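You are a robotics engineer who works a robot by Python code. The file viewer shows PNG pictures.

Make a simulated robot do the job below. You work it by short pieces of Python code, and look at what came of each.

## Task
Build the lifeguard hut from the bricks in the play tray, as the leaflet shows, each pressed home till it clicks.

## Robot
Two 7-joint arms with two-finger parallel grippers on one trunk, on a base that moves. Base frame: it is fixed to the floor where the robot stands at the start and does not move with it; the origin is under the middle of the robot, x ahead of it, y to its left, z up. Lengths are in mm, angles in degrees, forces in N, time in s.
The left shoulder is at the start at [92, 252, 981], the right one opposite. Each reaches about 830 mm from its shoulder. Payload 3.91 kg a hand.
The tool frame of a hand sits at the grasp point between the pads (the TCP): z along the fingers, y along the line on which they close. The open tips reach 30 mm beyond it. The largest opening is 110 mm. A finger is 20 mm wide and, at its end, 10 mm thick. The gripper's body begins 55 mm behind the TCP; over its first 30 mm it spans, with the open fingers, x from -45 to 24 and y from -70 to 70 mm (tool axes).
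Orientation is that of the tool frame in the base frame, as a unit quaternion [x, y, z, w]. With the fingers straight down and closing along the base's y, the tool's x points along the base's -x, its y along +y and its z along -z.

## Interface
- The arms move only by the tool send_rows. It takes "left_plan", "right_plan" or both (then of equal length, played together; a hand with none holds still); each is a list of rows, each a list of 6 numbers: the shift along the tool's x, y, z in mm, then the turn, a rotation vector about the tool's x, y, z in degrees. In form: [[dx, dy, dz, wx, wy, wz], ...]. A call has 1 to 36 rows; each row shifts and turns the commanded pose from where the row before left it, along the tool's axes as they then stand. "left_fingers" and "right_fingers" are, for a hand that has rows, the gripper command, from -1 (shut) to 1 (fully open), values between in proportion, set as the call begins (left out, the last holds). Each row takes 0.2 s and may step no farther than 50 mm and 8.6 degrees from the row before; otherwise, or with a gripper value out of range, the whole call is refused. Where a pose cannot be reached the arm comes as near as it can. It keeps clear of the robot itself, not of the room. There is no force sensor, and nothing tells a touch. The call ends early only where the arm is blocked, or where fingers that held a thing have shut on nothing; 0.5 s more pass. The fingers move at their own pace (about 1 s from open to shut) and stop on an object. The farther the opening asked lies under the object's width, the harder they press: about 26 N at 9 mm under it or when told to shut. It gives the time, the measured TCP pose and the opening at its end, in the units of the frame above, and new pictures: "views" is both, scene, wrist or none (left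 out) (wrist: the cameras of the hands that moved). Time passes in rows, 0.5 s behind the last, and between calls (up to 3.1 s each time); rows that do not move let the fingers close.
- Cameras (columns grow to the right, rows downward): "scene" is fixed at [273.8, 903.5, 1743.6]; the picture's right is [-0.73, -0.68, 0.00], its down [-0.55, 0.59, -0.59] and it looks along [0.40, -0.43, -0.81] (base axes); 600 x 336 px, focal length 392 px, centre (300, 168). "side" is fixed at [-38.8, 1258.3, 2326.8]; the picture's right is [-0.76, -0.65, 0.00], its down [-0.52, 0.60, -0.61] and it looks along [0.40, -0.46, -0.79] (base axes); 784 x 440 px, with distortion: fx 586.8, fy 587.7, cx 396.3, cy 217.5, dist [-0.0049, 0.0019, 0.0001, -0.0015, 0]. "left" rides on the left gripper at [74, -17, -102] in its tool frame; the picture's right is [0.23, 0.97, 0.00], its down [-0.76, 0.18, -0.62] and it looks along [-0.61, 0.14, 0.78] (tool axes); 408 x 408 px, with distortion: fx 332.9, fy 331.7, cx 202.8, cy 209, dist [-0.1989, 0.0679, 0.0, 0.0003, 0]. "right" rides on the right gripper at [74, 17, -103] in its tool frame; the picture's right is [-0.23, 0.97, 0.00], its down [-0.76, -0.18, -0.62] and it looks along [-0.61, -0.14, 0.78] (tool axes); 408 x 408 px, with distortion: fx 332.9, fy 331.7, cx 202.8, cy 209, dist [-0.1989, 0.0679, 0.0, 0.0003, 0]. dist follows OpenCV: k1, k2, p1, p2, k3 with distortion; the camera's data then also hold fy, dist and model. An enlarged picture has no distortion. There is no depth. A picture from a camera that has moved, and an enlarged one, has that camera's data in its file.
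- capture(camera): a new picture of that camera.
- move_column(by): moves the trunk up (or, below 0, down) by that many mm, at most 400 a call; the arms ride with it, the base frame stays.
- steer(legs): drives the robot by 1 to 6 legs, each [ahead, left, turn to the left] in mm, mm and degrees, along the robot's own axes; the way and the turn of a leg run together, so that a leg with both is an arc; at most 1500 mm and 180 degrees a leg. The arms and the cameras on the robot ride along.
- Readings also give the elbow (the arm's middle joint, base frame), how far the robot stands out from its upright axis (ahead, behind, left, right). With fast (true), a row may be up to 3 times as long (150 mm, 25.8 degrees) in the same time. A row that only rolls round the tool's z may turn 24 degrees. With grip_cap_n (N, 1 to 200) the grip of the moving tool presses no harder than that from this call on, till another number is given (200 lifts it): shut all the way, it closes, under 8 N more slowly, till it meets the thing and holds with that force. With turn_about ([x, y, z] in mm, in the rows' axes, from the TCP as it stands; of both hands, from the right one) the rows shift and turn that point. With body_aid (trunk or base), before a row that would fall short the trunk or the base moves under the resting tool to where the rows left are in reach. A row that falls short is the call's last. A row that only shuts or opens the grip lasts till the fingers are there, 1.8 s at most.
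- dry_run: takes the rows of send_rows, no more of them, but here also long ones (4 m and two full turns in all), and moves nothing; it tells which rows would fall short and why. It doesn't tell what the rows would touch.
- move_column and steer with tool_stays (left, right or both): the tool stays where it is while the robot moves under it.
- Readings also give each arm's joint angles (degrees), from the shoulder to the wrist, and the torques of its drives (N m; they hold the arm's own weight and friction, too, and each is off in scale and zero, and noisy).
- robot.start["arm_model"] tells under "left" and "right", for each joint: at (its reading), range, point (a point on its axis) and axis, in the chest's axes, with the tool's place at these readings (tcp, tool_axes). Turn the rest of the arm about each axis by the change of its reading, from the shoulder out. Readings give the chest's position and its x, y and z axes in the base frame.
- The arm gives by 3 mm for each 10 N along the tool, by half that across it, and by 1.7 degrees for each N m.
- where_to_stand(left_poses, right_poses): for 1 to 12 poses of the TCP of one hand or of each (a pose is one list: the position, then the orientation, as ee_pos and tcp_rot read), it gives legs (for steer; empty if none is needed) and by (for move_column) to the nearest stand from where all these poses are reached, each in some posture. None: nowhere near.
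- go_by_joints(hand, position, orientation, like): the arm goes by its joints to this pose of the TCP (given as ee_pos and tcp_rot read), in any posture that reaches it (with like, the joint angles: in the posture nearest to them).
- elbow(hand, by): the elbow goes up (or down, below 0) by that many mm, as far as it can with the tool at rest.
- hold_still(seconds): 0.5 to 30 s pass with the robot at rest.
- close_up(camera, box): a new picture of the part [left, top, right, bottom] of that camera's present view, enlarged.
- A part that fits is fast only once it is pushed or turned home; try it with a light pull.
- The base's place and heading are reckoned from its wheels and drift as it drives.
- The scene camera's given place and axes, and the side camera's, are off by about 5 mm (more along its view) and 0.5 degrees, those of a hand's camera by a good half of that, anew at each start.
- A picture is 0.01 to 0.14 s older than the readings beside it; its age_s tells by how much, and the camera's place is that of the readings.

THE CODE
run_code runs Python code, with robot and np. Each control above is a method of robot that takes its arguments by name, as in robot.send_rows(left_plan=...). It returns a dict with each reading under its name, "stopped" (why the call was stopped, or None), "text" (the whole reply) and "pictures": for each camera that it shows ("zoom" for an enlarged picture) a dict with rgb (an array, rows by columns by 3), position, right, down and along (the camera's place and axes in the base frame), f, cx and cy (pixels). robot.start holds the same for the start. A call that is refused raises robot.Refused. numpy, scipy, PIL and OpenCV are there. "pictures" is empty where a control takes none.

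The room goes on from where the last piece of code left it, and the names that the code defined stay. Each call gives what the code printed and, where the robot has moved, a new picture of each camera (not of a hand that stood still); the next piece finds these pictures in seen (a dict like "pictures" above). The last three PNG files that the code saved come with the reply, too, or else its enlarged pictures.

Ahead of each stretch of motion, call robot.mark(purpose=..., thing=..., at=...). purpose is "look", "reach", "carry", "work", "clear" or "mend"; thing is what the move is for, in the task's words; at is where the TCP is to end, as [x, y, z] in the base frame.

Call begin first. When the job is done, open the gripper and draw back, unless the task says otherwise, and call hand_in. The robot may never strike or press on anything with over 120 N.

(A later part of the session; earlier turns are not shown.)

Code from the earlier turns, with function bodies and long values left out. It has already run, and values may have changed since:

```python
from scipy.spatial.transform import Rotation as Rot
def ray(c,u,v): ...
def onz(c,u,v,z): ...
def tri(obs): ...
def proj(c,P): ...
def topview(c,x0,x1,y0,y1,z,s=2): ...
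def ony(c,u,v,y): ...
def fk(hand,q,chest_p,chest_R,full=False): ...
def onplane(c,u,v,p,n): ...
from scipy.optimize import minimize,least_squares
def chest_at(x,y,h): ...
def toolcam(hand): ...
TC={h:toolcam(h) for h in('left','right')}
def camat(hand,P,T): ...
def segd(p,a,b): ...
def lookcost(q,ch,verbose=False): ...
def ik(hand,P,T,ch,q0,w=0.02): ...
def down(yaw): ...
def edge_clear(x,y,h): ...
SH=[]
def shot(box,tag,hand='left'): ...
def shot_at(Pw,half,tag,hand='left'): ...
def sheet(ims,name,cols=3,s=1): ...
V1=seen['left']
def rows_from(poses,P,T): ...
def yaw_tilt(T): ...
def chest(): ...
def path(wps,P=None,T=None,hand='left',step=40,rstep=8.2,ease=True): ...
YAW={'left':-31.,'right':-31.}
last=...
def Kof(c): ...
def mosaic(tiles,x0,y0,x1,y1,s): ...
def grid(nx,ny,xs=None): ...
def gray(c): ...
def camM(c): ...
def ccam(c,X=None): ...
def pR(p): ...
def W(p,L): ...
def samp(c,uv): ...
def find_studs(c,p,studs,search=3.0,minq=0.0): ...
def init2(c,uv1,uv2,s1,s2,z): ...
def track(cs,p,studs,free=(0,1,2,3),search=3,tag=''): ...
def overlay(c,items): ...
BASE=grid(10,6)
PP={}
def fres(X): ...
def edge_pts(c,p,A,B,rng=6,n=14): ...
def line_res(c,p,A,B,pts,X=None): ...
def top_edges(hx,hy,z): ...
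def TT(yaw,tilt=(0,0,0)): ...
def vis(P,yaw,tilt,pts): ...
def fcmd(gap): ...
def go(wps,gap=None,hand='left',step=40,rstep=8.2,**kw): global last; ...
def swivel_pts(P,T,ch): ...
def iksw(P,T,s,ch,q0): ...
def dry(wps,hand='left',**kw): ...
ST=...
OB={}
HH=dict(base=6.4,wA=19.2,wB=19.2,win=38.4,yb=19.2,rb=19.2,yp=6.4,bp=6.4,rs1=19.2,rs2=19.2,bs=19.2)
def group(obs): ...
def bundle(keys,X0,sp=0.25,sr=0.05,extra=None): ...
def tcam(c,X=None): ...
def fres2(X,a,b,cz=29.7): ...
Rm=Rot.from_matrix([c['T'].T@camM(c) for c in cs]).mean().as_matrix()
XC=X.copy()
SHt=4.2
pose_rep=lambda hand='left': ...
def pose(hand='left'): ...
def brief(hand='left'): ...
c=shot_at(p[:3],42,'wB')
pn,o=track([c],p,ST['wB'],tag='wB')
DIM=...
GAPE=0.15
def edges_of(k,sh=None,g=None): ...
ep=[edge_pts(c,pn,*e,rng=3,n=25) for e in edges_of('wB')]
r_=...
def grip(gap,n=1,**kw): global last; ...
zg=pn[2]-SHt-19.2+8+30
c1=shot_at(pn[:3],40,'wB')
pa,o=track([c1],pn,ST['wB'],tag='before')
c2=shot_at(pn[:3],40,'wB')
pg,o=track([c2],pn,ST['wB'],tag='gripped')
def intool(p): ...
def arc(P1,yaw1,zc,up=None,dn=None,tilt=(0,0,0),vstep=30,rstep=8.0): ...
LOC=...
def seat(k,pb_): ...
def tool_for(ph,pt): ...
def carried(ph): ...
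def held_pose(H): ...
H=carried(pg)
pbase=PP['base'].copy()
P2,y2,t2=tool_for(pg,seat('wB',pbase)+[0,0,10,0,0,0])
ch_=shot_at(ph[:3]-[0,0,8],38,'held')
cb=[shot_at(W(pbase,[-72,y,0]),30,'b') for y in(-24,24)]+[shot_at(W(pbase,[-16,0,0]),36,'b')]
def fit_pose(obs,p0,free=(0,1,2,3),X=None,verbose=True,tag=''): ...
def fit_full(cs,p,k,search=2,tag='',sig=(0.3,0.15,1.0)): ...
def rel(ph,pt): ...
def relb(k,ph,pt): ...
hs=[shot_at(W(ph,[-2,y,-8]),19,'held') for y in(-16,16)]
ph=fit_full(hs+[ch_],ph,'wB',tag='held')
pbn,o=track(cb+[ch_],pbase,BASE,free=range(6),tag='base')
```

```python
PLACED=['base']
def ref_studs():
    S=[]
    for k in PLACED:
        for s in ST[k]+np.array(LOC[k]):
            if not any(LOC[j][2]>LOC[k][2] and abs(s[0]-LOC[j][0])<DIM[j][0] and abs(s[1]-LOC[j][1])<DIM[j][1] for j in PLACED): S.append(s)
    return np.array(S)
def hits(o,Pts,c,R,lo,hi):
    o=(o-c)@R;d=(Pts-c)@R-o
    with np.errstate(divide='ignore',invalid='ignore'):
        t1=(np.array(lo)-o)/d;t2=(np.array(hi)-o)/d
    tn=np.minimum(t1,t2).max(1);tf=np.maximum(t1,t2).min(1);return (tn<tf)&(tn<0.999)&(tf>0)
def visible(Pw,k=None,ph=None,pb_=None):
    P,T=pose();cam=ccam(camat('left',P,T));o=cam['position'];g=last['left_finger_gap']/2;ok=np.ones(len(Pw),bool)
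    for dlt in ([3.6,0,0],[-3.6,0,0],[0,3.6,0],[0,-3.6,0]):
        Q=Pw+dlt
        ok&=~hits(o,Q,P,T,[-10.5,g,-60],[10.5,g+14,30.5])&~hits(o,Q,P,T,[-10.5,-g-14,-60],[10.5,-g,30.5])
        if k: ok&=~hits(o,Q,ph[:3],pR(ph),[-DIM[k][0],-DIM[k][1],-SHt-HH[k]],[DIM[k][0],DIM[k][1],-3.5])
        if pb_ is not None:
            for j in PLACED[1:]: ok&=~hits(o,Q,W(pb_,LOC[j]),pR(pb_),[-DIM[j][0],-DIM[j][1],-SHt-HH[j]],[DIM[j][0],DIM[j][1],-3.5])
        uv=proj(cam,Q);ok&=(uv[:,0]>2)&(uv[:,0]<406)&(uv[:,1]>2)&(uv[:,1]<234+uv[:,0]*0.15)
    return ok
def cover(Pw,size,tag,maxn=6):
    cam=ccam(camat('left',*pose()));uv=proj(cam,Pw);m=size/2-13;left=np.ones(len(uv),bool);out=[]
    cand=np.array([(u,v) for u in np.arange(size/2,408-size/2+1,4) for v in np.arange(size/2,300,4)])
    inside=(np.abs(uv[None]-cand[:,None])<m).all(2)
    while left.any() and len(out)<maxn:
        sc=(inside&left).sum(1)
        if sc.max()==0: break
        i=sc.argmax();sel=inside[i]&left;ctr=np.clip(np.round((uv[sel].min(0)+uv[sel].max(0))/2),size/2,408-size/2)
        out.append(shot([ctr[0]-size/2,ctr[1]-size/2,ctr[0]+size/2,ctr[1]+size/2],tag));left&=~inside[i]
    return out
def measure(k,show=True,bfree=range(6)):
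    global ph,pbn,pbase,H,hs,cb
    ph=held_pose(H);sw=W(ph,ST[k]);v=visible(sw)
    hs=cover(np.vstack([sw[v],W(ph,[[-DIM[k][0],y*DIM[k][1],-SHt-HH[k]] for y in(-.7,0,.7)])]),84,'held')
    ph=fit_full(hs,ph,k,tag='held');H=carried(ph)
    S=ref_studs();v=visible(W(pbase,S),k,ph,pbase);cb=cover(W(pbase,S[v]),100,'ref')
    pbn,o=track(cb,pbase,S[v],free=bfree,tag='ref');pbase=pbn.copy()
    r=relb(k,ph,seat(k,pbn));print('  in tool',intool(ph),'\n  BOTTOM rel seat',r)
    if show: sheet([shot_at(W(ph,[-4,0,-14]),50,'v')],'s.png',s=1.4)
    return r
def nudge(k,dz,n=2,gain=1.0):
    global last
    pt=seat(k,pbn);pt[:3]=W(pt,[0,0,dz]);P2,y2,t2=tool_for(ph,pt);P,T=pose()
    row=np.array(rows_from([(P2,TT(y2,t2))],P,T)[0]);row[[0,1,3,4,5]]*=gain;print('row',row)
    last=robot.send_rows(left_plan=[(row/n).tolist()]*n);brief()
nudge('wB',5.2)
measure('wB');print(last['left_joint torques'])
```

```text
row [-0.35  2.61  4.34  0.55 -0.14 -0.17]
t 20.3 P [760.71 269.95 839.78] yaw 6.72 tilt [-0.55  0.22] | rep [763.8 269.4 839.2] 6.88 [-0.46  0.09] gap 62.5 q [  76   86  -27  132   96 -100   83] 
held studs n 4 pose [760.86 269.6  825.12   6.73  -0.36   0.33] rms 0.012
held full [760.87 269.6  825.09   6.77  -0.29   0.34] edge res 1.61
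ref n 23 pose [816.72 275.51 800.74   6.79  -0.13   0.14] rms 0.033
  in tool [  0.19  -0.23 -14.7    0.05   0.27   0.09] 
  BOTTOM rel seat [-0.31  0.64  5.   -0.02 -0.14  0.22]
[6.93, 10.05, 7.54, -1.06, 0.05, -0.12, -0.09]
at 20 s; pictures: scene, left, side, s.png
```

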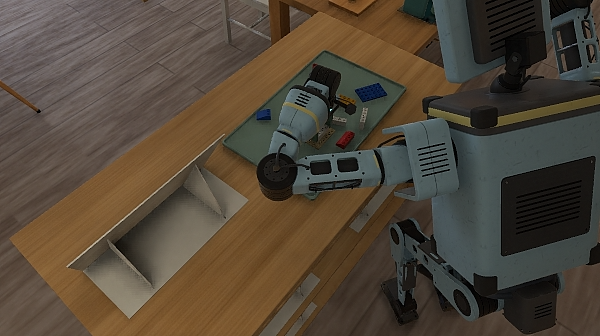

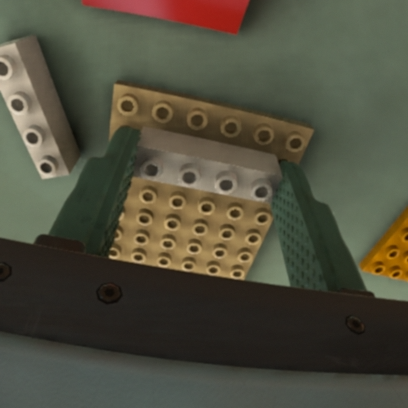

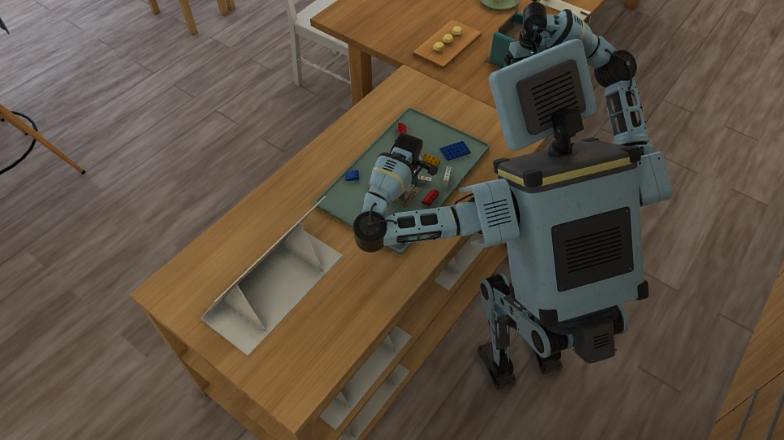

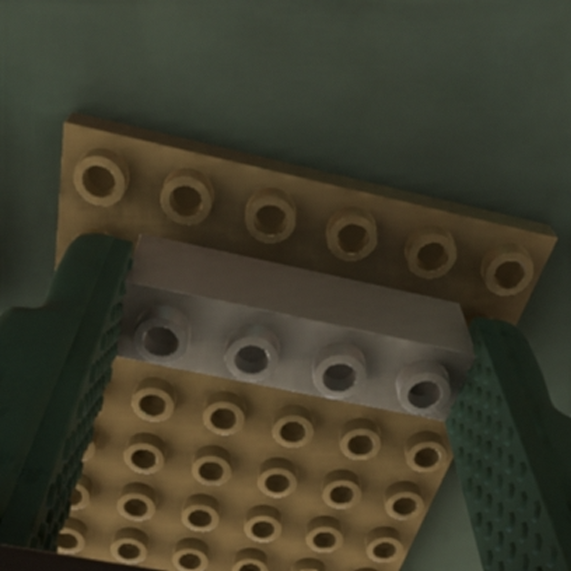

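```python
def insert(k,dz,gain=0.85,first=0.4,n=2):
    global last
    r=relb(k,ph,seat(k,pbn));pt=seat(k,pbn);pt[:3]=W(pt,[0,0,r[2]-first]);P2,y2,t2=tool_for(ph,pt);P,T=pose()
    row=np.array(rows_from([(P2,TT(y2,t2))],P,T)[0]);row[[0,1,3,4,5]]*=gain;print('row',row)
    d=TT(y2,t2).T@pR(pt)@np.array([0,0,-(r[2]-first-dz)])/n
    last=robot.send_rows(left_plan=[row.tolist()]+[d.tolist()+[0,0,0]]*n);brief()
def force(t0):
    P,T,pts,axs=fk('left',last['left_joint angles'],*chest(),True)
    J=np.cross(axs,(P+35*T[:,2]-pts)/1000);w=np.array([1,1,1,1,3,3,3.])
    return -np.linalg.lstsq(J*w[:,None],(np.array(last['left_joint torques'])-t0)*w,rcond=None)[0]
tq0=np.array(last['left_joint torques'])
robot.mark(purpose='work',thing='white 1x4 brick',at=(pose_rep()[0]-[0,0,5]).tolist())
insert('wB',0.0)
measure('wB');print('F',force(tq0))
```

```text
row [-0.14 -0.62  0.4  -0.12 -0.19 -0.02]
t 21.2 P [762.73 270.32 837.96] yaw 6.93 tilt [-0.5  -0.07] | rep [763.7 269.7 837.2] 6.88 [-0.46 -0.03] gap 62.5 q [  75   86  -28  132   95 -100   82] 
held studs n 4 pose [762.96 269.98 823.3    6.98  -0.23   0.05] rms 0.015
held full [762.97 269.98 823.26   7.03  -0.14   0.05] edge res 1.51
ref n 23 pose [818.19 276.32 801.41   6.81  -0.08  -0.1 ] rms 0.032
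  in tool [  0.2   -0.23 -14.7    0.1    0.36   0.07] 
  BOTTOM rel seat [ 0.39  0.2   2.74  0.22 -0.05  0.16]
F [ 0.52 -0.19  7.51]
at 21 s; pictures: scene, side, s.png
```

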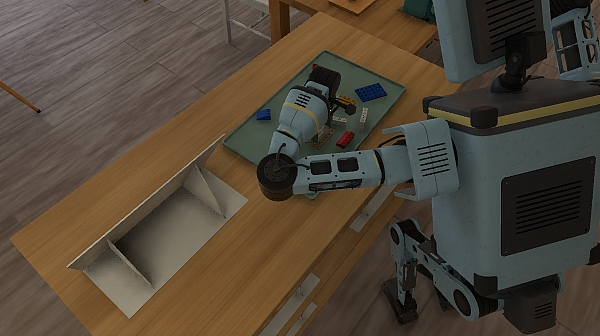

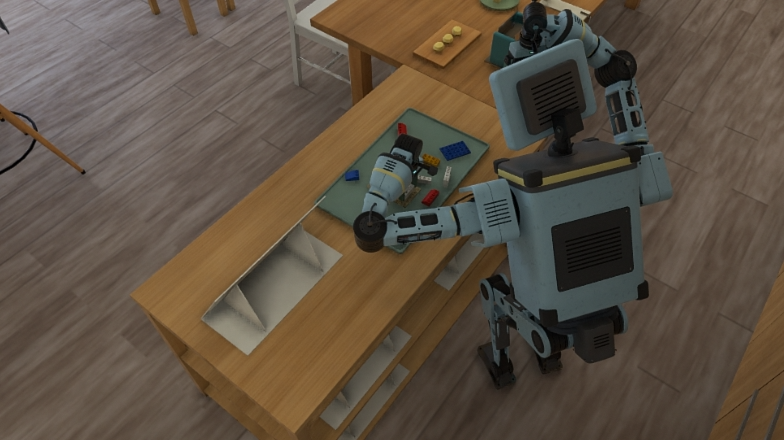

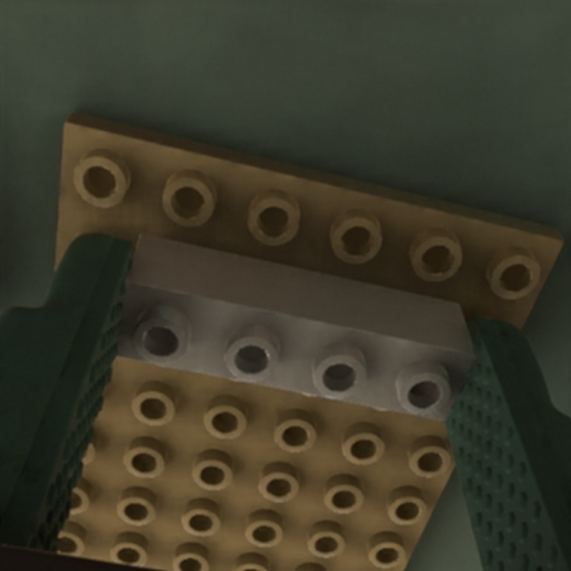

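```python
def push(dz,n=2,dx=0,dy=0,**kw):
    global last
    P,T=pose_rep();d=T.T@pR(pbase)@np.array([dx,dy,-dz])/n
    last=robot.send_rows(left_plan=[d.tolist()+[0,0,0]]*n,**kw);brief();print('F',force(tq0))
push(4.5)
measure('wB')
```

```text
t 21.8 P [761.31 269.82 835.75] yaw 6.96 tilt [-0.46 -0.29] | rep [763.5 268.2 833.2] 6.77 [-0.33 -0.25] gap 62.5 q [ 75  86 -28 132  95 -99  82] 
F [ 0.1   0.63 10.24]
held studs n 4 pose [761.62 269.49 821.04   7.06  -0.11  -0.17] rms 0.014
held full [761.63 269.5  821.01   7.1   -0.06  -0.08] edge res 1.5
ref n 23 pose [816.89 275.84 802.02   6.81  -0.06  -0.03] rms 0.032
  in tool [  0.23  -0.23 -14.75   0.14   0.43   0.16] 
  BOTTOM rel seat [ 0.41  0.23 -0.19  0.29 -0.   -0.05]
at 22 s; pictures: scene, side, s.png
```

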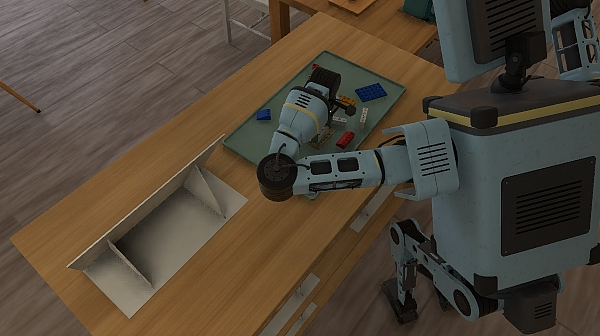

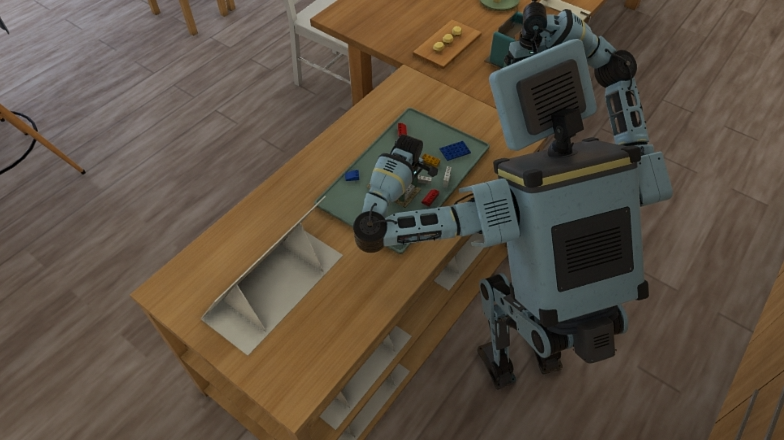

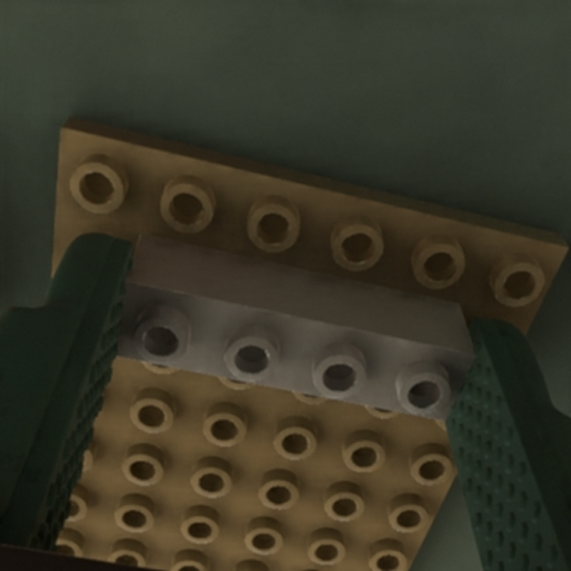

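```python
def zrows(ds,**kw):
    global last
    P,T=pose_rep();u=T.T@pR(pbase)@np.array([0,0,-1.])
    last=robot.send_rows(left_plan=[(u*d).tolist()+[0,0,0] for d in ds],**kw);brief();print('F',force(tq0))
zrows([3,0,-3,-4,-1.9])
measure('wB')
```

```text
t 23.1 P [762.01 271.85 837.12] yaw 6.91 tilt [-0.52  0.12] | rep [763.3 267.9 835.5] 6.77 [-0.46 -0.03] gap 62.5 q [ 75  86 -27 132  95 -99  82] 
F [ 0.06 -0.05 -0.78]
held studs n 4 pose [762.21 271.51 822.43   7.05  -0.12   0.33] rms 0.013
held full [762.23 271.51 822.4    7.1   -0.05   0.34] edge res 1.51
ref n 23 pose [817.36 277.8  803.31   6.77  -0.36   0.22] rms 0.033
  in tool [  0.22  -0.23 -14.73   0.19   0.49   0.16] 
  BOTTOM rel seat [ 0.39  0.27 -0.36  0.33  0.32  0.08]
at 23 s; pictures: scene, side, s.png
```

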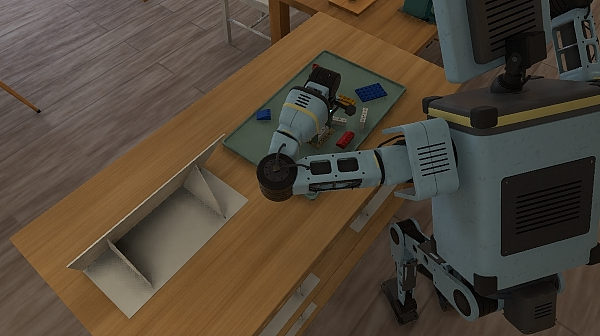

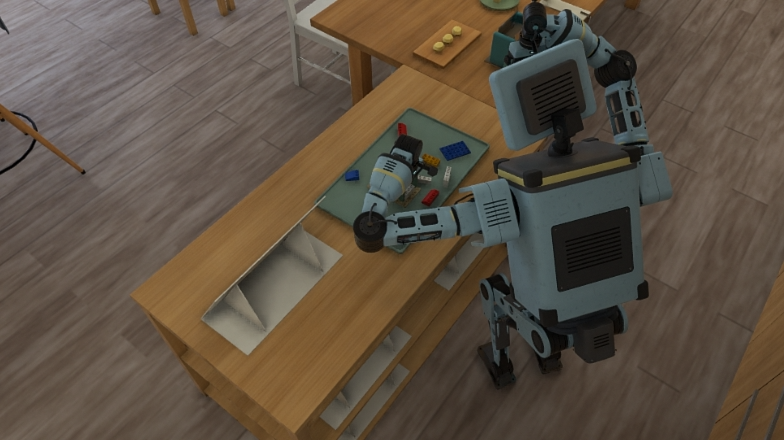

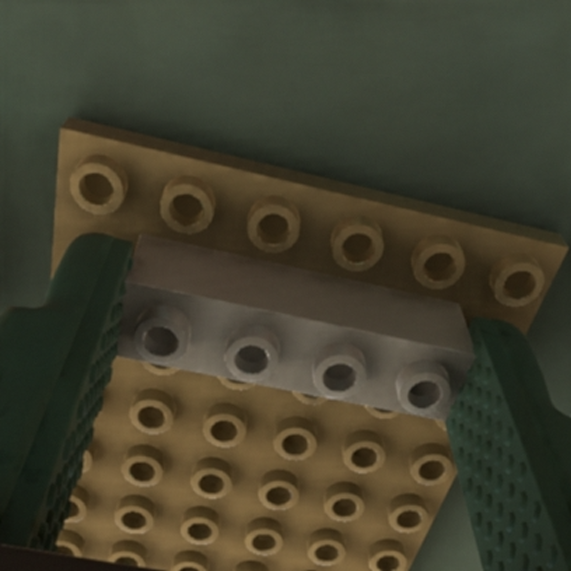

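```python
Pc,Tc=pose();Pr,Tr=pose_rep()
CMD=dict(P=np.array([762.7,269.2,836.0]),T=Rot.from_matrix([Tc,Tr]).mean().as_matrix())
pose_cam=pose
def pose(hand='left'):
    if hand!='left': return pose_rep(hand)
    return CMD['P'].copy(),CMD['T'].copy()
# re-express the baseplate in the commanded frame
Rd=CMD['T']@Tc.T;pbase=np.r_[CMD['P']+Rd@(pbn[:3]-Pc)-[0,0,1.4],pbn[3],0,0];print(pbase)
def send(rows,gap=None,**kw):
    global last
    a=dict(left_plan=[[float(x) for x in r] for r in rows])
    if gap is not None: a['left_fingers']=fcmd(gap)
    last=robot.send_rows(**a,**kw)
    for r in rows:
        CMD['P']=CMD['P']+CMD['T']@np.array(r[:3]);CMD['T']=CMD['T']@Rot.from_rotvec(np.radians(r[3:])).as_matrix()
    if brief(): raise RuntimeError('move fell short or stopped')
def brief(hand='left'):
    P,T=pose();y,rv=yaw_tilt(T);Pr,Tr=pose_rep();yr,rvr=yaw_tilt(Tr);Pc,_=pose_cam();bad=bool(last['stopped'])
    print('t',last['clock'],'CMD',P,'%.2f'%y,np.degrees(rv[:2]),'| rep-cmd',np.round(Pr-P,1),'%.2f'%(yr-y),np.degrees(rvr-rv)[:2],'cam-cmd',np.round(Pc-P,1),'gap',last['left_finger_gap'],'q',np.round(last['left_joint angles']).astype(int),'elb',np.round(last['left_elbow']),'STOPPED '+str(last['stopped']) if last['stopped'] else '')
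    for l in last['text'].split('\n'):
        if not l.startswith(('clock','left_','right_','trunk travel','robot x','stands','chest','left joints allow','right joints allow')): print('  !!',l);bad=True
    return bad
def go(wps,gap=None,step=40,rstep=8.2,**kw):
    rows=rows_from(path(wps,step=step,rstep=rstep),*pose());YAW['left']=wps[-1][1];send(rows,gap,**kw)
def grip(gap,n=1,**kw): send([[0]*6]*n,gap,**kw)
def zrows(ds,**kw):
    u=CMD['T'].T@np.array([0,0,-1.]);send([(u*d).tolist()+[0,0,0] for d in ds],**kw);print('F',force(tq0))
def shot(box,tag,hand='left'):
    c=robot.close_up(camera=hand,box=[float(b) for b in box])['pictures']['zoom'];P,T=pose(hand)
    if hand=='left':
        M=T@Rm;c.update(position=P+T@TC['left'][0],right=M[:,0],down=M[:,1],along=M[:,2])
    c.update(P=P,T=T,tag=tag,box=box,gap=last[hand+'_finger_gap'],clock=last['clock']);SH.append(c);return c
def insert(k,dz,gain=1.0,first=0.4,n=2,bias=(0,0)):
    r=relb(k,ph,seat(k,pbn));pt=seat(k,pbn);pt[:3]=W(pt,[bias[0],bias[1],r[2]-first]);P2,y2,t2=tool_for(ph,pt);P,T=pose()
    row=np.array(rows_from([(P2,TT(y2,t2))],P,T)[0]);row[[0,1,3,4,5]]*=gain;print('row',row)
    d=TT(y2,t2).T@pR(pt)@np.array([0,0,-(r[2]-first-dz)])/max(n,1)
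    send([row.tolist()]+[d.tolist()+[0,0,0]]*n);print('F',force(tq0))
def look_part(k,search=4,show=True):
    p=PP[k];sw=W(p,ST[k]);v=visible(sw);cs=cover(sw[v],96,k)
    pn,o=track(cs,np.r_[p[:4],0,0],ST[k][v],search=search,tag=k);print('  shift',(pn-p)[:4]);PP[k]=pn
    if show: sheet([overlay(shot_at(W(pn,[0,0,-8]),58,'v'),[(pn,ST[k],(*DIM[k],-SHt,-SHt-HH[k]))])],'s.png',s=1.4)
    return pn
robot.mark(purpose='clear',thing='white 1x4 brick',at=[762.7,269.2,860])
zrows([1.4]);grip(76)
sw=ST['wB']+LOC['wB'];pw=seat('wB',pbase)
pw=fit_full(cover(W(pw,ST['wB']),84,'chk'),pw,'wB',tag='released');S=ref_studs();v=visible(W(pbase,S),'wB',pw)
pbase,o=track(cover(W(pbase,S[v]),100,'ref'),pbase,S[v],free=range(6),tag='ref');print(relb('wB',pw,seat('wB',pbase)))
PLACED.append('wB')
p=PP['wA']
robot.mark(purpose='reach',thing='second white 1x4 brick',at=[p[0],p[1],828])
go(arc([p[0],p[1],853],p[3],874,up=862,dn=864))
pn=look_part('wA')
```

```text
[818.1  275.1  800.85   6.77   0.     0.  ]
t 23.6 CMD [762.7 269.2 834.6] 6.84 [-0.49  0.04] | rep-cmd [ 1.5  0.  -1.4] -0.07 [ 0.03 -0.07] cam-cmd [0.1 1.6 1.6] gap 62.5 q [ 75  86 -28 132  95 -99  82] elb [656. 555. 972.] 
F [-0.25  0.07  0.96]
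t 24.2 CMD [762.7 269.2 834.6] 6.84 [-0.49  0.04] | rep-cmd [ 1.5  0.1 -1.4] -0.07 [ 0.03 -0.07] cam-cmd [0.  1.6 1.7] gap 76.7 q [ 75  86 -28 132  95 -99  82] elb [656. 555. 972.] 
released studs n 4 pose [762.67 268.8  819.21   6.77   0.     0.  ] rms 0.007
released full [762.67 268.8  819.19   6.79   0.04   0.07] edge res 1.5
ref n 28 pose [818.   275.09 800.18   6.6   -0.04  -0.01] rms 0.034
[ 0.29  0.13 -0.19  0.2   0.09  0.06]
t 27.1 CMD [767.98 186.32 853.  ] -61.06 [0. 0.] | rep-cmd [ 0.   0.2 -0.7] 0.14 [ 0.04 -0.16] cam-cmd [-1.4  0.3  1.2] gap 76.7 q [ 109   69  -58  127   94 -107   27] elb [729. 480. 954.] 
wA n 5 pose [767.72 186.56 811.37 -61.09   0.     0.  ] rms 0.016
  shift [-0.26  0.24 -2.8  -0.03]
at 27 s; pictures: scene, left, side, s.png
```

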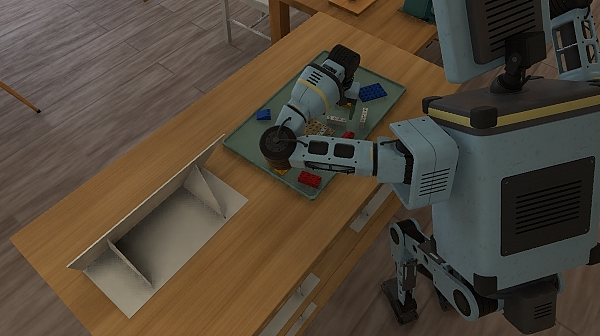

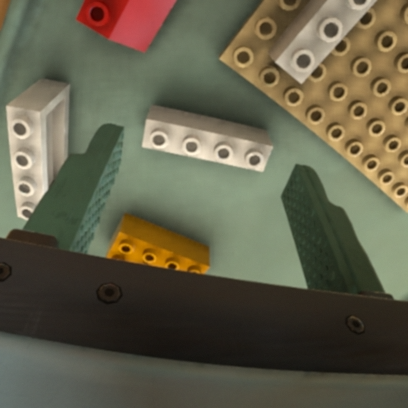

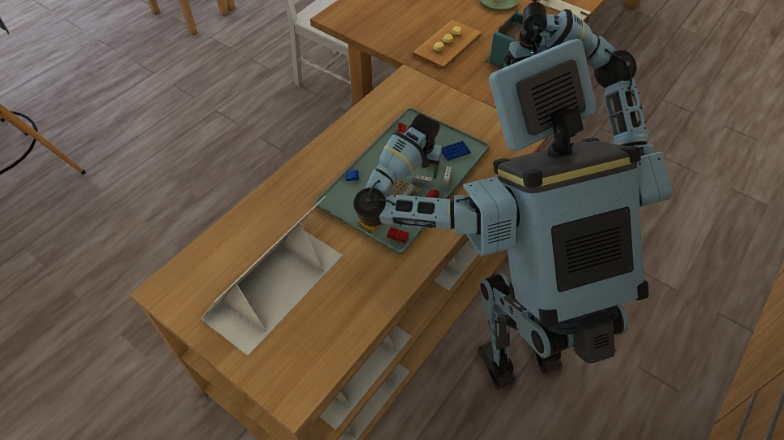

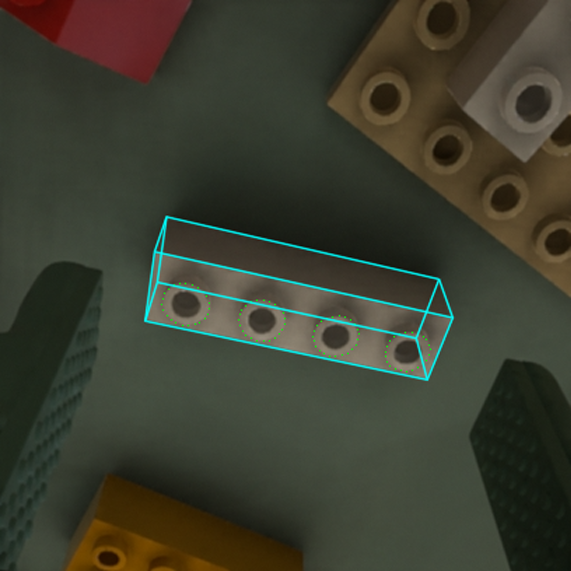

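```python
cw=shot_at(PP['win'][:3]-[0,0,20],40,'win');cs_=shot_at(W(pbase,[-56,-30,5]),24,'seat')
def pick(k,tip,dx=0,yaw=None,gap=None):
    global H,ph
    p=PP[k];y=p[3] if yaw is None else yaw;P1=W(p,[dx,0,-SHt-HH[k]+tip+30])
    go([(P1,y)],step=15,gap=gap)
    sw=W(p,ST[k]);v=visible(sw);p,o=track(cover(sw[v],96,k),p,ST[k][v],tag='down');it=intool(p);print('  in tool',it)
    assert abs(it[1])<2.5 and abs(it[0]+dx)<2.5 and abs(it[2]-(SHt+HH[k]-tip-30))<1.2,'off'
    grip(0);H=carried(p)
    sw=W(p,ST[k]);v=visible(sw);ph=fit_full(cover(sw[v],96,k),p,k,tag='gripped');H=carried(ph);print('  in tool',intool(ph))
def carry(k,thing,zc,up,dn=None,hover=6.5):
    pt=seat(k,np.r_[pbase[:4],0,0]);P2,y2,t2=tool_for(held_pose(H),pt+[0,0,hover,0,0,0])
    robot.mark(purpose='carry',thing=thing,at=(P2-[0,0,hover]).tolist())
    go(arc(P2,y2,zc,up=up,dn=P2[2]+8 if dn is None else dn,tilt=t2))
pick('wA',8)
carry('wA','second white 1x4 brick',866,up=858)
tq0=np.array(last['left_joint torques'])
measure('wA')
sheet([cw,cs_,SH[-1]],'s.png',s=1.2)
```

```text
t 28.0 CMD [767.72 186.56 825.97] -61.09 [0. 0.] | rep-cmd [0.8 0.4 0.5] 0.32 [ 0.04 -0.16] cam-cmd [0.  0.4 1.6] gap 76.7 q [ 106   70  -59  128   91 -103   27] elb [724. 482. 944.] 
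down n 4 pose [767.75 186.85 812.19 -61.26   0.     0.  ] rms 0.025
  in tool [ -0.24   0.16 -13.78  -0.17  -0.     0.  ]
t 28.9 CMD [767.72 186.56 825.97] -61.09 [0. 0.] | rep-cmd [0.7 0.3 0.3] 0.32 [ 0.04 -0.16] cam-cmd [-0.1  0.4  1.5] gap 62.3 q [ 106   70  -59  128   91 -103   27] elb [724. 482. 944.] 
gripped studs n 4 pose [767.63 186.57 812.17 -61.11   0.     0.  ] rms 0.02
gripped full [767.62 186.59 812.19 -61.18   0.04   0.14] edge res 0.7
  in tool [ -0.07  -0.07 -13.78  -0.09  -0.1    0.1 ]
t 32.0 CMD [841.89 277.9  839.66] 6.68 [ 0.11 -0.09] | rep-cmd [0.6 0.3 0.4] 0.20 [-0.09 -0.25] cam-cmd [-1.2 -0.6  2.3] gap 62.3 q [ 103   82  -55  115   91 -102   71] elb [684. 535. 965.] 
held studs n 4 pose [841.76 277.71 826.11   6.71   0.     0.  ] rms 0.011
held full [841.77 277.71 826.09   6.74   0.04   0.05] edge res 1.5
ref n 30 pose [818.22 275.92 799.48   6.46   0.06   0.25] rms 0.035
  in tool [ -0.16  -0.2  -13.58   0.05  -0.05   0.14] 
  BOTTOM rel seat [-0.42 -0.84  7.51  0.28 -0.04 -0.2 ]
at 32 s; pictures: scene, left, side, s.png
```

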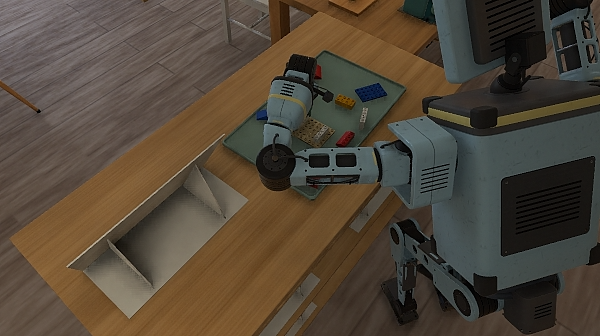

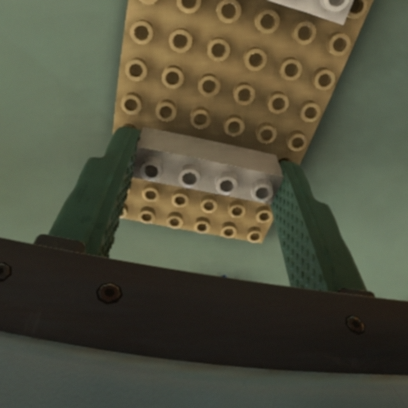

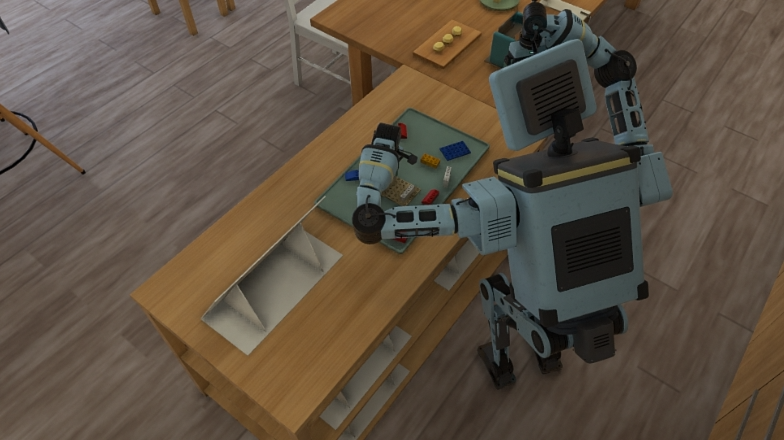

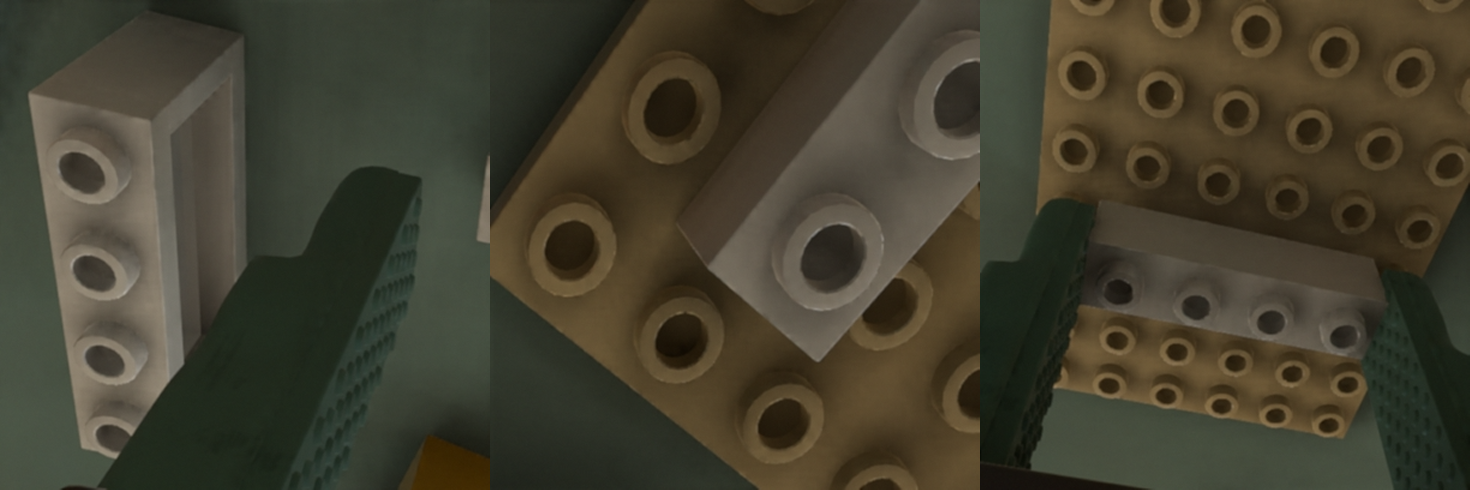

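```python
robot.mark(purpose='work',thing='second white 1x4 brick',at=(CMD['P']-[0,0,7.5]).tolist())
insert('wA',1.0,first=2.0,bias=(0.1,0.05))
r=measure('wA',show=False)
if r[2]<3.3 and np.abs(r[:2]).max()<0.8:
    zrows([3,3,2.5,0,-4,-3,-1.9])
    r=measure('wA')
```

```text
row [-0.65  0.86  2.   -0.04  0.2   0.28]
t 33.0 CMD [842.41 278.84 833.16] 6.41 [0.13 0.12] | rep-cmd [1.1 0.2 2.6] 0.47 [-0.1  -0.57] cam-cmd [-1.7  1.5  4.4] gap 62.3 q [ 102   82  -55  116   91 -101   71] elb [680. 537. 968.] 
F [-0.25  0.1   5.49]
held studs n 4 pose [842.27 278.67 819.55   6.46   0.06   0.25] rms 0.005
held full [842.28 278.67 819.53   6.48   0.08   0.27] edge res 1.32
ref n 31 pose [817.96 275.86 797.76   6.32   0.04   0.56] rms 0.036
  in tool [ -0.13  -0.19 -13.63   0.07  -0.03   0.16] 
  BOTTOM rel seat [ 0.38  0.16  2.81  0.16  0.01 -0.29]
t 34.7 CMD [842.41 278.84 833.56] 6.41 [0.13 0.12] | rep-cmd [ 0.2 -0.6 -0.5] 0.36 [-0.11 -0.46] cam-cmd [-0.3  0.8  1.5] gap 62.3 q [ 102   82  -55  116   91 -100   71] elb [682. 538. 966.] 
F [ 0.05  0.02 -0.21]
held studs n 4 pose [842.26 278.66 819.97   6.47   0.08   0.27] rms 0.005
held full [842.27 278.66 819.95   6.48   0.1    0.35] edge res 1.3
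ref n 30 pose [817.99 275.9  801.25   6.29  -0.08   0.45] rms 0.034
  in tool [ -0.14  -0.19 -13.61   0.08  -0.     0.23] 
  BOTTOM rel seat [ 0.33  0.14 -0.31  0.2   0.16 -0.12]
at 35 s; pictures: scene, left, side, s.png
```

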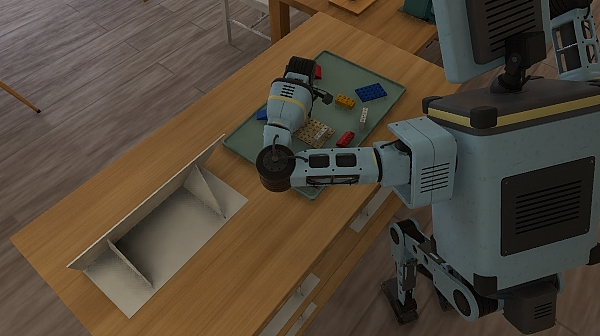

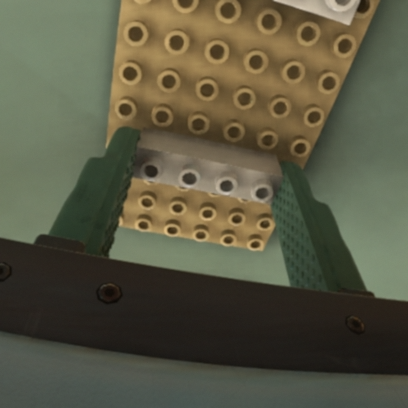

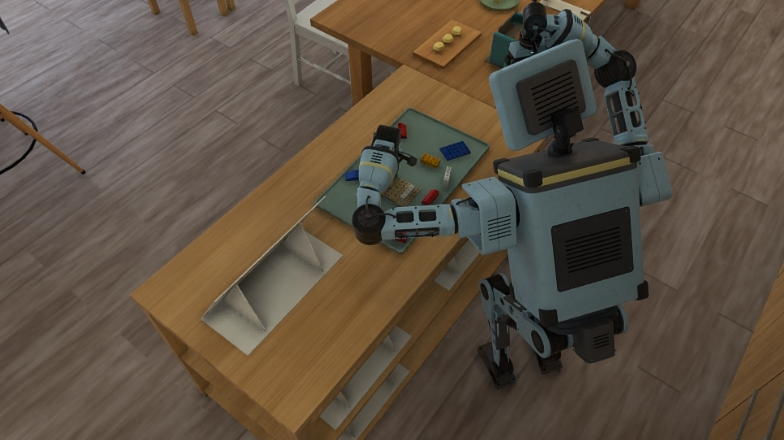

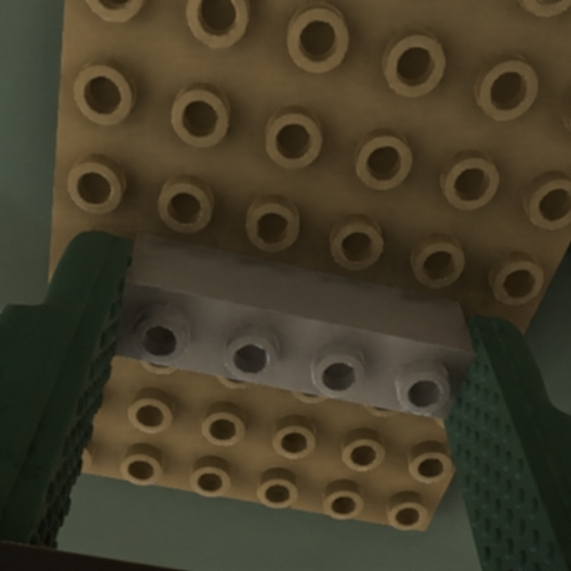

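```python
views={}
for c in SH:
    if c['tag'] in('ref','b','base1','base2','plate'): views.setdefault(c['clock'],[]).append(c)
init={2.7:PP['base'],10.3:PP['base'],12.9:PP['base'],19.5:[818.56,275.76,801.02,6.86,0,0],21.8:[816.89,275.84,802.02,6.81,0,0],24.2:[818,275.09,800.18,6.6,0,0],32.0:[818.22,275.92,799.48,6.46,.06,.25],34.7:[817.99,275.9,801.25,6.29,-.08,.45]}
CAL=[]
for t,p in init.items():
    p,o=track(views[t],np.array(p,float),BASE,free=range(6),search=2,tag=str(t));CAL.append((p,group(o)))
def lens(x,y,L):
    r2=x*x+y*y;s=1+L[4]*r2+L[5]*r2*r2
    return x*s*(1+L[0])+L[2],y*s*(1+L[1])+L[3]
def projL(c,Pw,L):
    Q=np.atleast_2d(Pw)-c['position'];z=Q@c['along'];x,y=lens(Q@c['right']/z,Q@c['down']/z,L)
    return np.stack([c['cx']+c['f']*x,c['cy']+c['f']*y],1)
for use in ([],[1],[0,1],[0,1,2,3],[0,1,2,3,4]):
    def f(x):
        L=np.zeros(6);L[use]=x[:len(use)]/100;ps_=x[len(use):].reshape(-1,6)
        return np.concatenate([(projL(ccam(c),W(p,s),L)-uv).ravel() for p,(p0,G) in zip(ps_,CAL) for c,s,uv in G])
    r_=least_squares(f,np.r_[np.zeros(len(use)),np.concatenate([p for p,_ in CAL])],loss='soft_l1',f_scale=0.3)
    print(use,r_.x[:len(use)],'rms px',np.sqrt(np.mean(r_.fun**2)).round(3),'sd',np.sqrt(np.diag(np.linalg.inv(r_.jac.T@r_.jac)))[:len(use)]*np.std(r_.fun))
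print(r_.x[len(use):].reshape(-1,6))
```

```text
2.7 n 56 pose [818.87 275.52 800.55   6.91  -0.06   0.07] rms 0.041
10.3 n 43 pose [819.57 274.93 802.45   6.86  -0.04   0.04] rms 0.026
12.9 n 31 pose [818.83 275.76 801.04   6.83   0.36   0.11] rms 0.024
19.5 n 23 pose [818.56 275.75 801.01   6.85  -0.04   0.07] rms 0.029
21.8 n 23 pose [816.88 275.84 802.02   6.81  -0.07  -0.03] rms 0.032
24.2 n 29 pose [818.01 275.09 800.18   6.59  -0.06  -0.01] rms 0.034
32.0 n 30 pose [818.22 275.92 799.48   6.46   0.06   0.25] rms 0.035
34.7 n 30 pose [817.99 275.9  801.25   6.29  -0.08   0.45] rms 0.034
[] [] rms px 0.185 sd []
[1] [0.1] rms px 0.186 sd [0.04]
[0, 1] [-0.    0.09] rms px 0.186 sd [0.26 0.42]
[0, 1, 2, 3] [-0.14 -0.13  0.07  0.  ] rms px 0.185 sd [0.37 0.46 0.04 0.75]
[0, 1, 2, 3, 4] [-0.82 -1.58 -0.04  0.81 -0.69] rms px 0.163 sd [0.34 0.41 0.03 0.67 0.07]
[[814.09 277.14 801.14   6.94  -0.15   0.09]
 [825.31 273.06 803.49   6.9   -0.52  -0.16]
 [820.72 272.03 801.18   6.81   0.75   0.2 ]
 [816.55 275.09 801.29   6.86   0.01  -0.04]
 [814.99 275.22 802.3    6.82  -0.01  -0.11]
 [816.09 274.46 800.5    6.6   -0.01  -0.1 ]
 [816.24 275.25 799.67   6.49   0.11   0.22]
 [816.13 275.28 801.41   6.31  -0.03   0.4 ]]
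at 35 s; pictures: none, as the robot has not moved
```

```python
XCs=XC.copy();XC=np.zeros(6)
c=SH[5];p=init2(c,(81,106),(342,172),(-40,24),(40,-24),801);p,o=track([c],p,ST['bp'],tag='bp')
if len(o)<15: p=init2(c,(81,106),(342,172),(-40,-24),(40,24),801);p,o=track([c],p,ST['bp'],tag='bp')
XC=XCs
print('from V1',onz(ccam(V1),66,107,797),W(p,[48,24,-4]))
PP['bp']=np.r_[p[:2],799.6,p[3],0,0]
def release(k,thing,back,gap=76):
    global pbase
    robot.mark(purpose='clear',thing=thing,at=(CMD['P']+[0,0,25]).tolist())
    if back: zrows([back]);pbase[2]-=back
    grip(gap)
    if k not in PLACED: PLACED.append(k)
def dry(wps):
    t=robot.dry_run(left_plan=rows_from(path(wps),*pose()))['text'];print('dry:',t);return t.startswith('every')
p=PP['bp']
if dry(arc([p[0],p[1],848],p[3],876,up=860,dn=862)+[((p[0],p[1],820),p[3])]):
    release('wA','second white 1x4 brick',1.5)
    robot.mark(purpose='reach',thing='blue plate',at=[p[0],p[1],820])
    go(arc([p[0],p[1],848],p[3],876,up=860,dn=862))
    pn=look_part('bp',search=6)
```

```text
bp n 23 pose [773.53  -4.53 797.8   65.17   0.     0.  ] rms 0.041
from V1 [760.21  58.1  797.  ] [771.9   49.11 793.8 ]
dry: every row is in reach
t 35.3 CMD [842.41 278.84 832.06] 6.41 [0.13 0.12] | rep-cmd [ 0.9 -0.4 -1.2] 0.36 [ 0.01 -0.45] cam-cmd [1.  0.7 1.5] gap 62.3 q [ 102   82  -55  115   91 -100   70] elb [684. 536. 968.] 
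F [-0.03 -0.19 -1.19]
t 35.9 CMD [842.41 278.84 832.06] 6.41 [0.13 0.12] | rep-cmd [ 0.9 -0.3 -1. ] 0.36 [-0.11 -0.46] cam-cmd [1.  0.8 1.7] gap 76.6 q [ 102   82  -55  115   91 -100   70] elb [684. 536. 968.] 
t 39.1 CMD [773.53  -4.53 848.  ] 65.17 [0. 0.] | rep-cmd [ 1.8 -1.8  0.7] 0.08 [-0.03 -0.16] cam-cmd [1.2 0.1 2.6] gap 76.6 q [ 127   37  -80  103   92 -100  163] elb [785. 301. 986.] 
bp n 33 pose [769.57  -4.11 799.18  64.7    0.     0.  ] rms 0.017
  shift [-3.95  0.42 -0.42 -0.47]
at 39 s; pictures: scene, left, side, s.png
```

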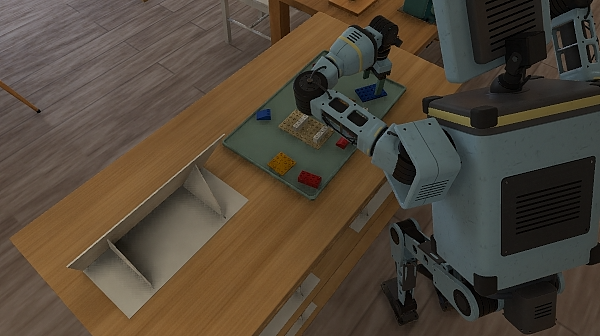

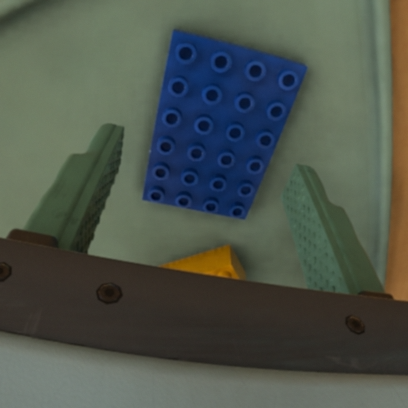

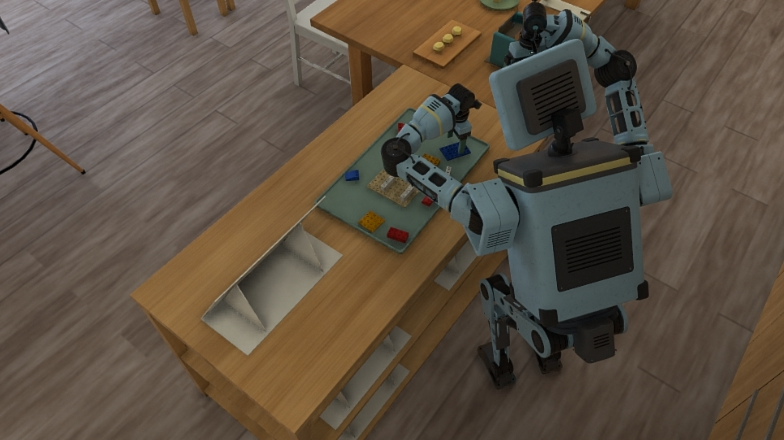

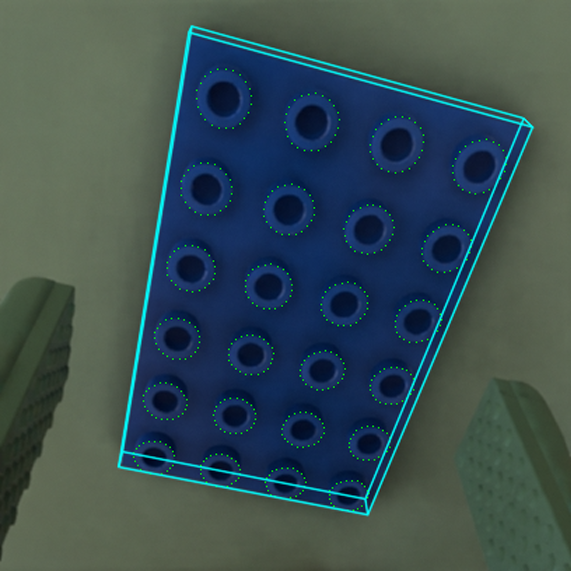

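```python
def fit_full(cs,p,k,search=2,tag='',sig=(0.3,0.15,1.0)):
    p0=p.copy();many=len(ST[k])>=8;p,obs=track(cs,p,ST[k],search=search,tag=tag+' studs',free=range(6) if many else range(4));G=group(obs)
    if many: sig=(1,1,3)
    for rng in (5,2.5):
        EP=[(c,e,edge_pts(c,p,*e,rng=rng,n=24)) for c in cs for e in edges_of(k) if HH[k]>10];EP=[e for e in EP if len(e[2])>3]
        def er(q): return np.concatenate([line_res(c,q,*e,pt) for c,e,pt in EP]) if EP else np.zeros(1)
        w=1/np.sqrt(1+(er(p)/2)**2)
        for it in range(3):
            def f(q): return np.concatenate([((proj(ccam(c),W(q,s))-uv)/0.25).ravel() for c,s,uv in G]+[er(q)*w/1.5,np.degrees(Rot.from_matrix(pR(p0).T@pR(q)).as_rotvec())[[2,0,1]]/sig])
            p=least_squares(f,p).x;w=1/np.sqrt(1+(er(p)/0.7)**2)
    print(tag,'full',p,'edge res',round(float(np.median(np.abs(er(p)))),2));return p
tq0=np.array(last['left_joint torques'])
pick('bp',1.2);print('F',force(tq0))
cg=shot_at(W(ph,[0,0,-6]),50,'v')
assert last['left_finger_gap']>58
carry('bp','blue plate',878,up=858,dn=852)
tq0=np.array(last['left_joint torques'])
r=measure('bp')
sheet([cg,SH[-1]],'s.png',s=1.3)
```

```text
t 39.8 CMD [769.57  -4.11 819.78] 64.70 [0. 0.] | rep-cmd [ 2.7 -0.2 -0.3] -0.02 [-0.19 -0.12] cam-cmd [1.2 1.1 1.2] gap 76.6 q [124  37 -81 104  89 -97 163] elb [785. 304. 971.] 
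down n 28 pose [769.6   -5.   800.11  64.67   0.     0.  ] rms 0.026
  in tool [ -0.79  -0.4  -19.67  -0.03  -0.     0.  ]
t 40.9 CMD [769.57  -4.11 819.78] 64.70 [0. 0.] | rep-cmd [ 2.1 -0.6  0.1] -0.02 [-0.19 -0.12] cam-cmd [0.7 0.1 1.2] gap 62.7 q [124  37 -81 104  89 -97 163] elb [786. 302. 969.] 
gripped studs n 29 pose [769.62  -4.72 799.69  64.79   0.22   0.11] rms 0.02
gripped full [769.62  -4.72 799.68  64.79   0.23   0.11] edge res 0.0
  in tool [ -0.53  -0.3  -20.1    0.09   0.2   -0.16]
F [ 0.49  0.19 -0.03]
t 44.1 CMD [802.63 274.58 851.95] 6.20 [-0.22  0.14] | rep-cmd [ 0.6 -0.1 -2. ] 0.34 [ 0.35 -0.48] cam-cmd [-0.1  0.8  1. ] gap 62.7 q [ 120   85  -71  123   96 -100   76] elb [670. 550. 982.] 
held studs n 23 pose [802.13 274.15 831.96   6.25  -0.1    0.03] rms 0.03
held full [802.13 274.15 831.97   6.25  -0.11   0.02] edge res 0.0
ref n 15 pose [818.38 275.51 800.39   6.35  -0.22   0.46] rms 0.038
  in tool [ -0.48  -0.3  -19.98   0.05   0.1   -0.13] 
  BOTTOM rel seat [-0.48  0.36  5.84 -0.1   0.07 -0.45]
at 44 s; pictures: scene, left, side, s.png
```

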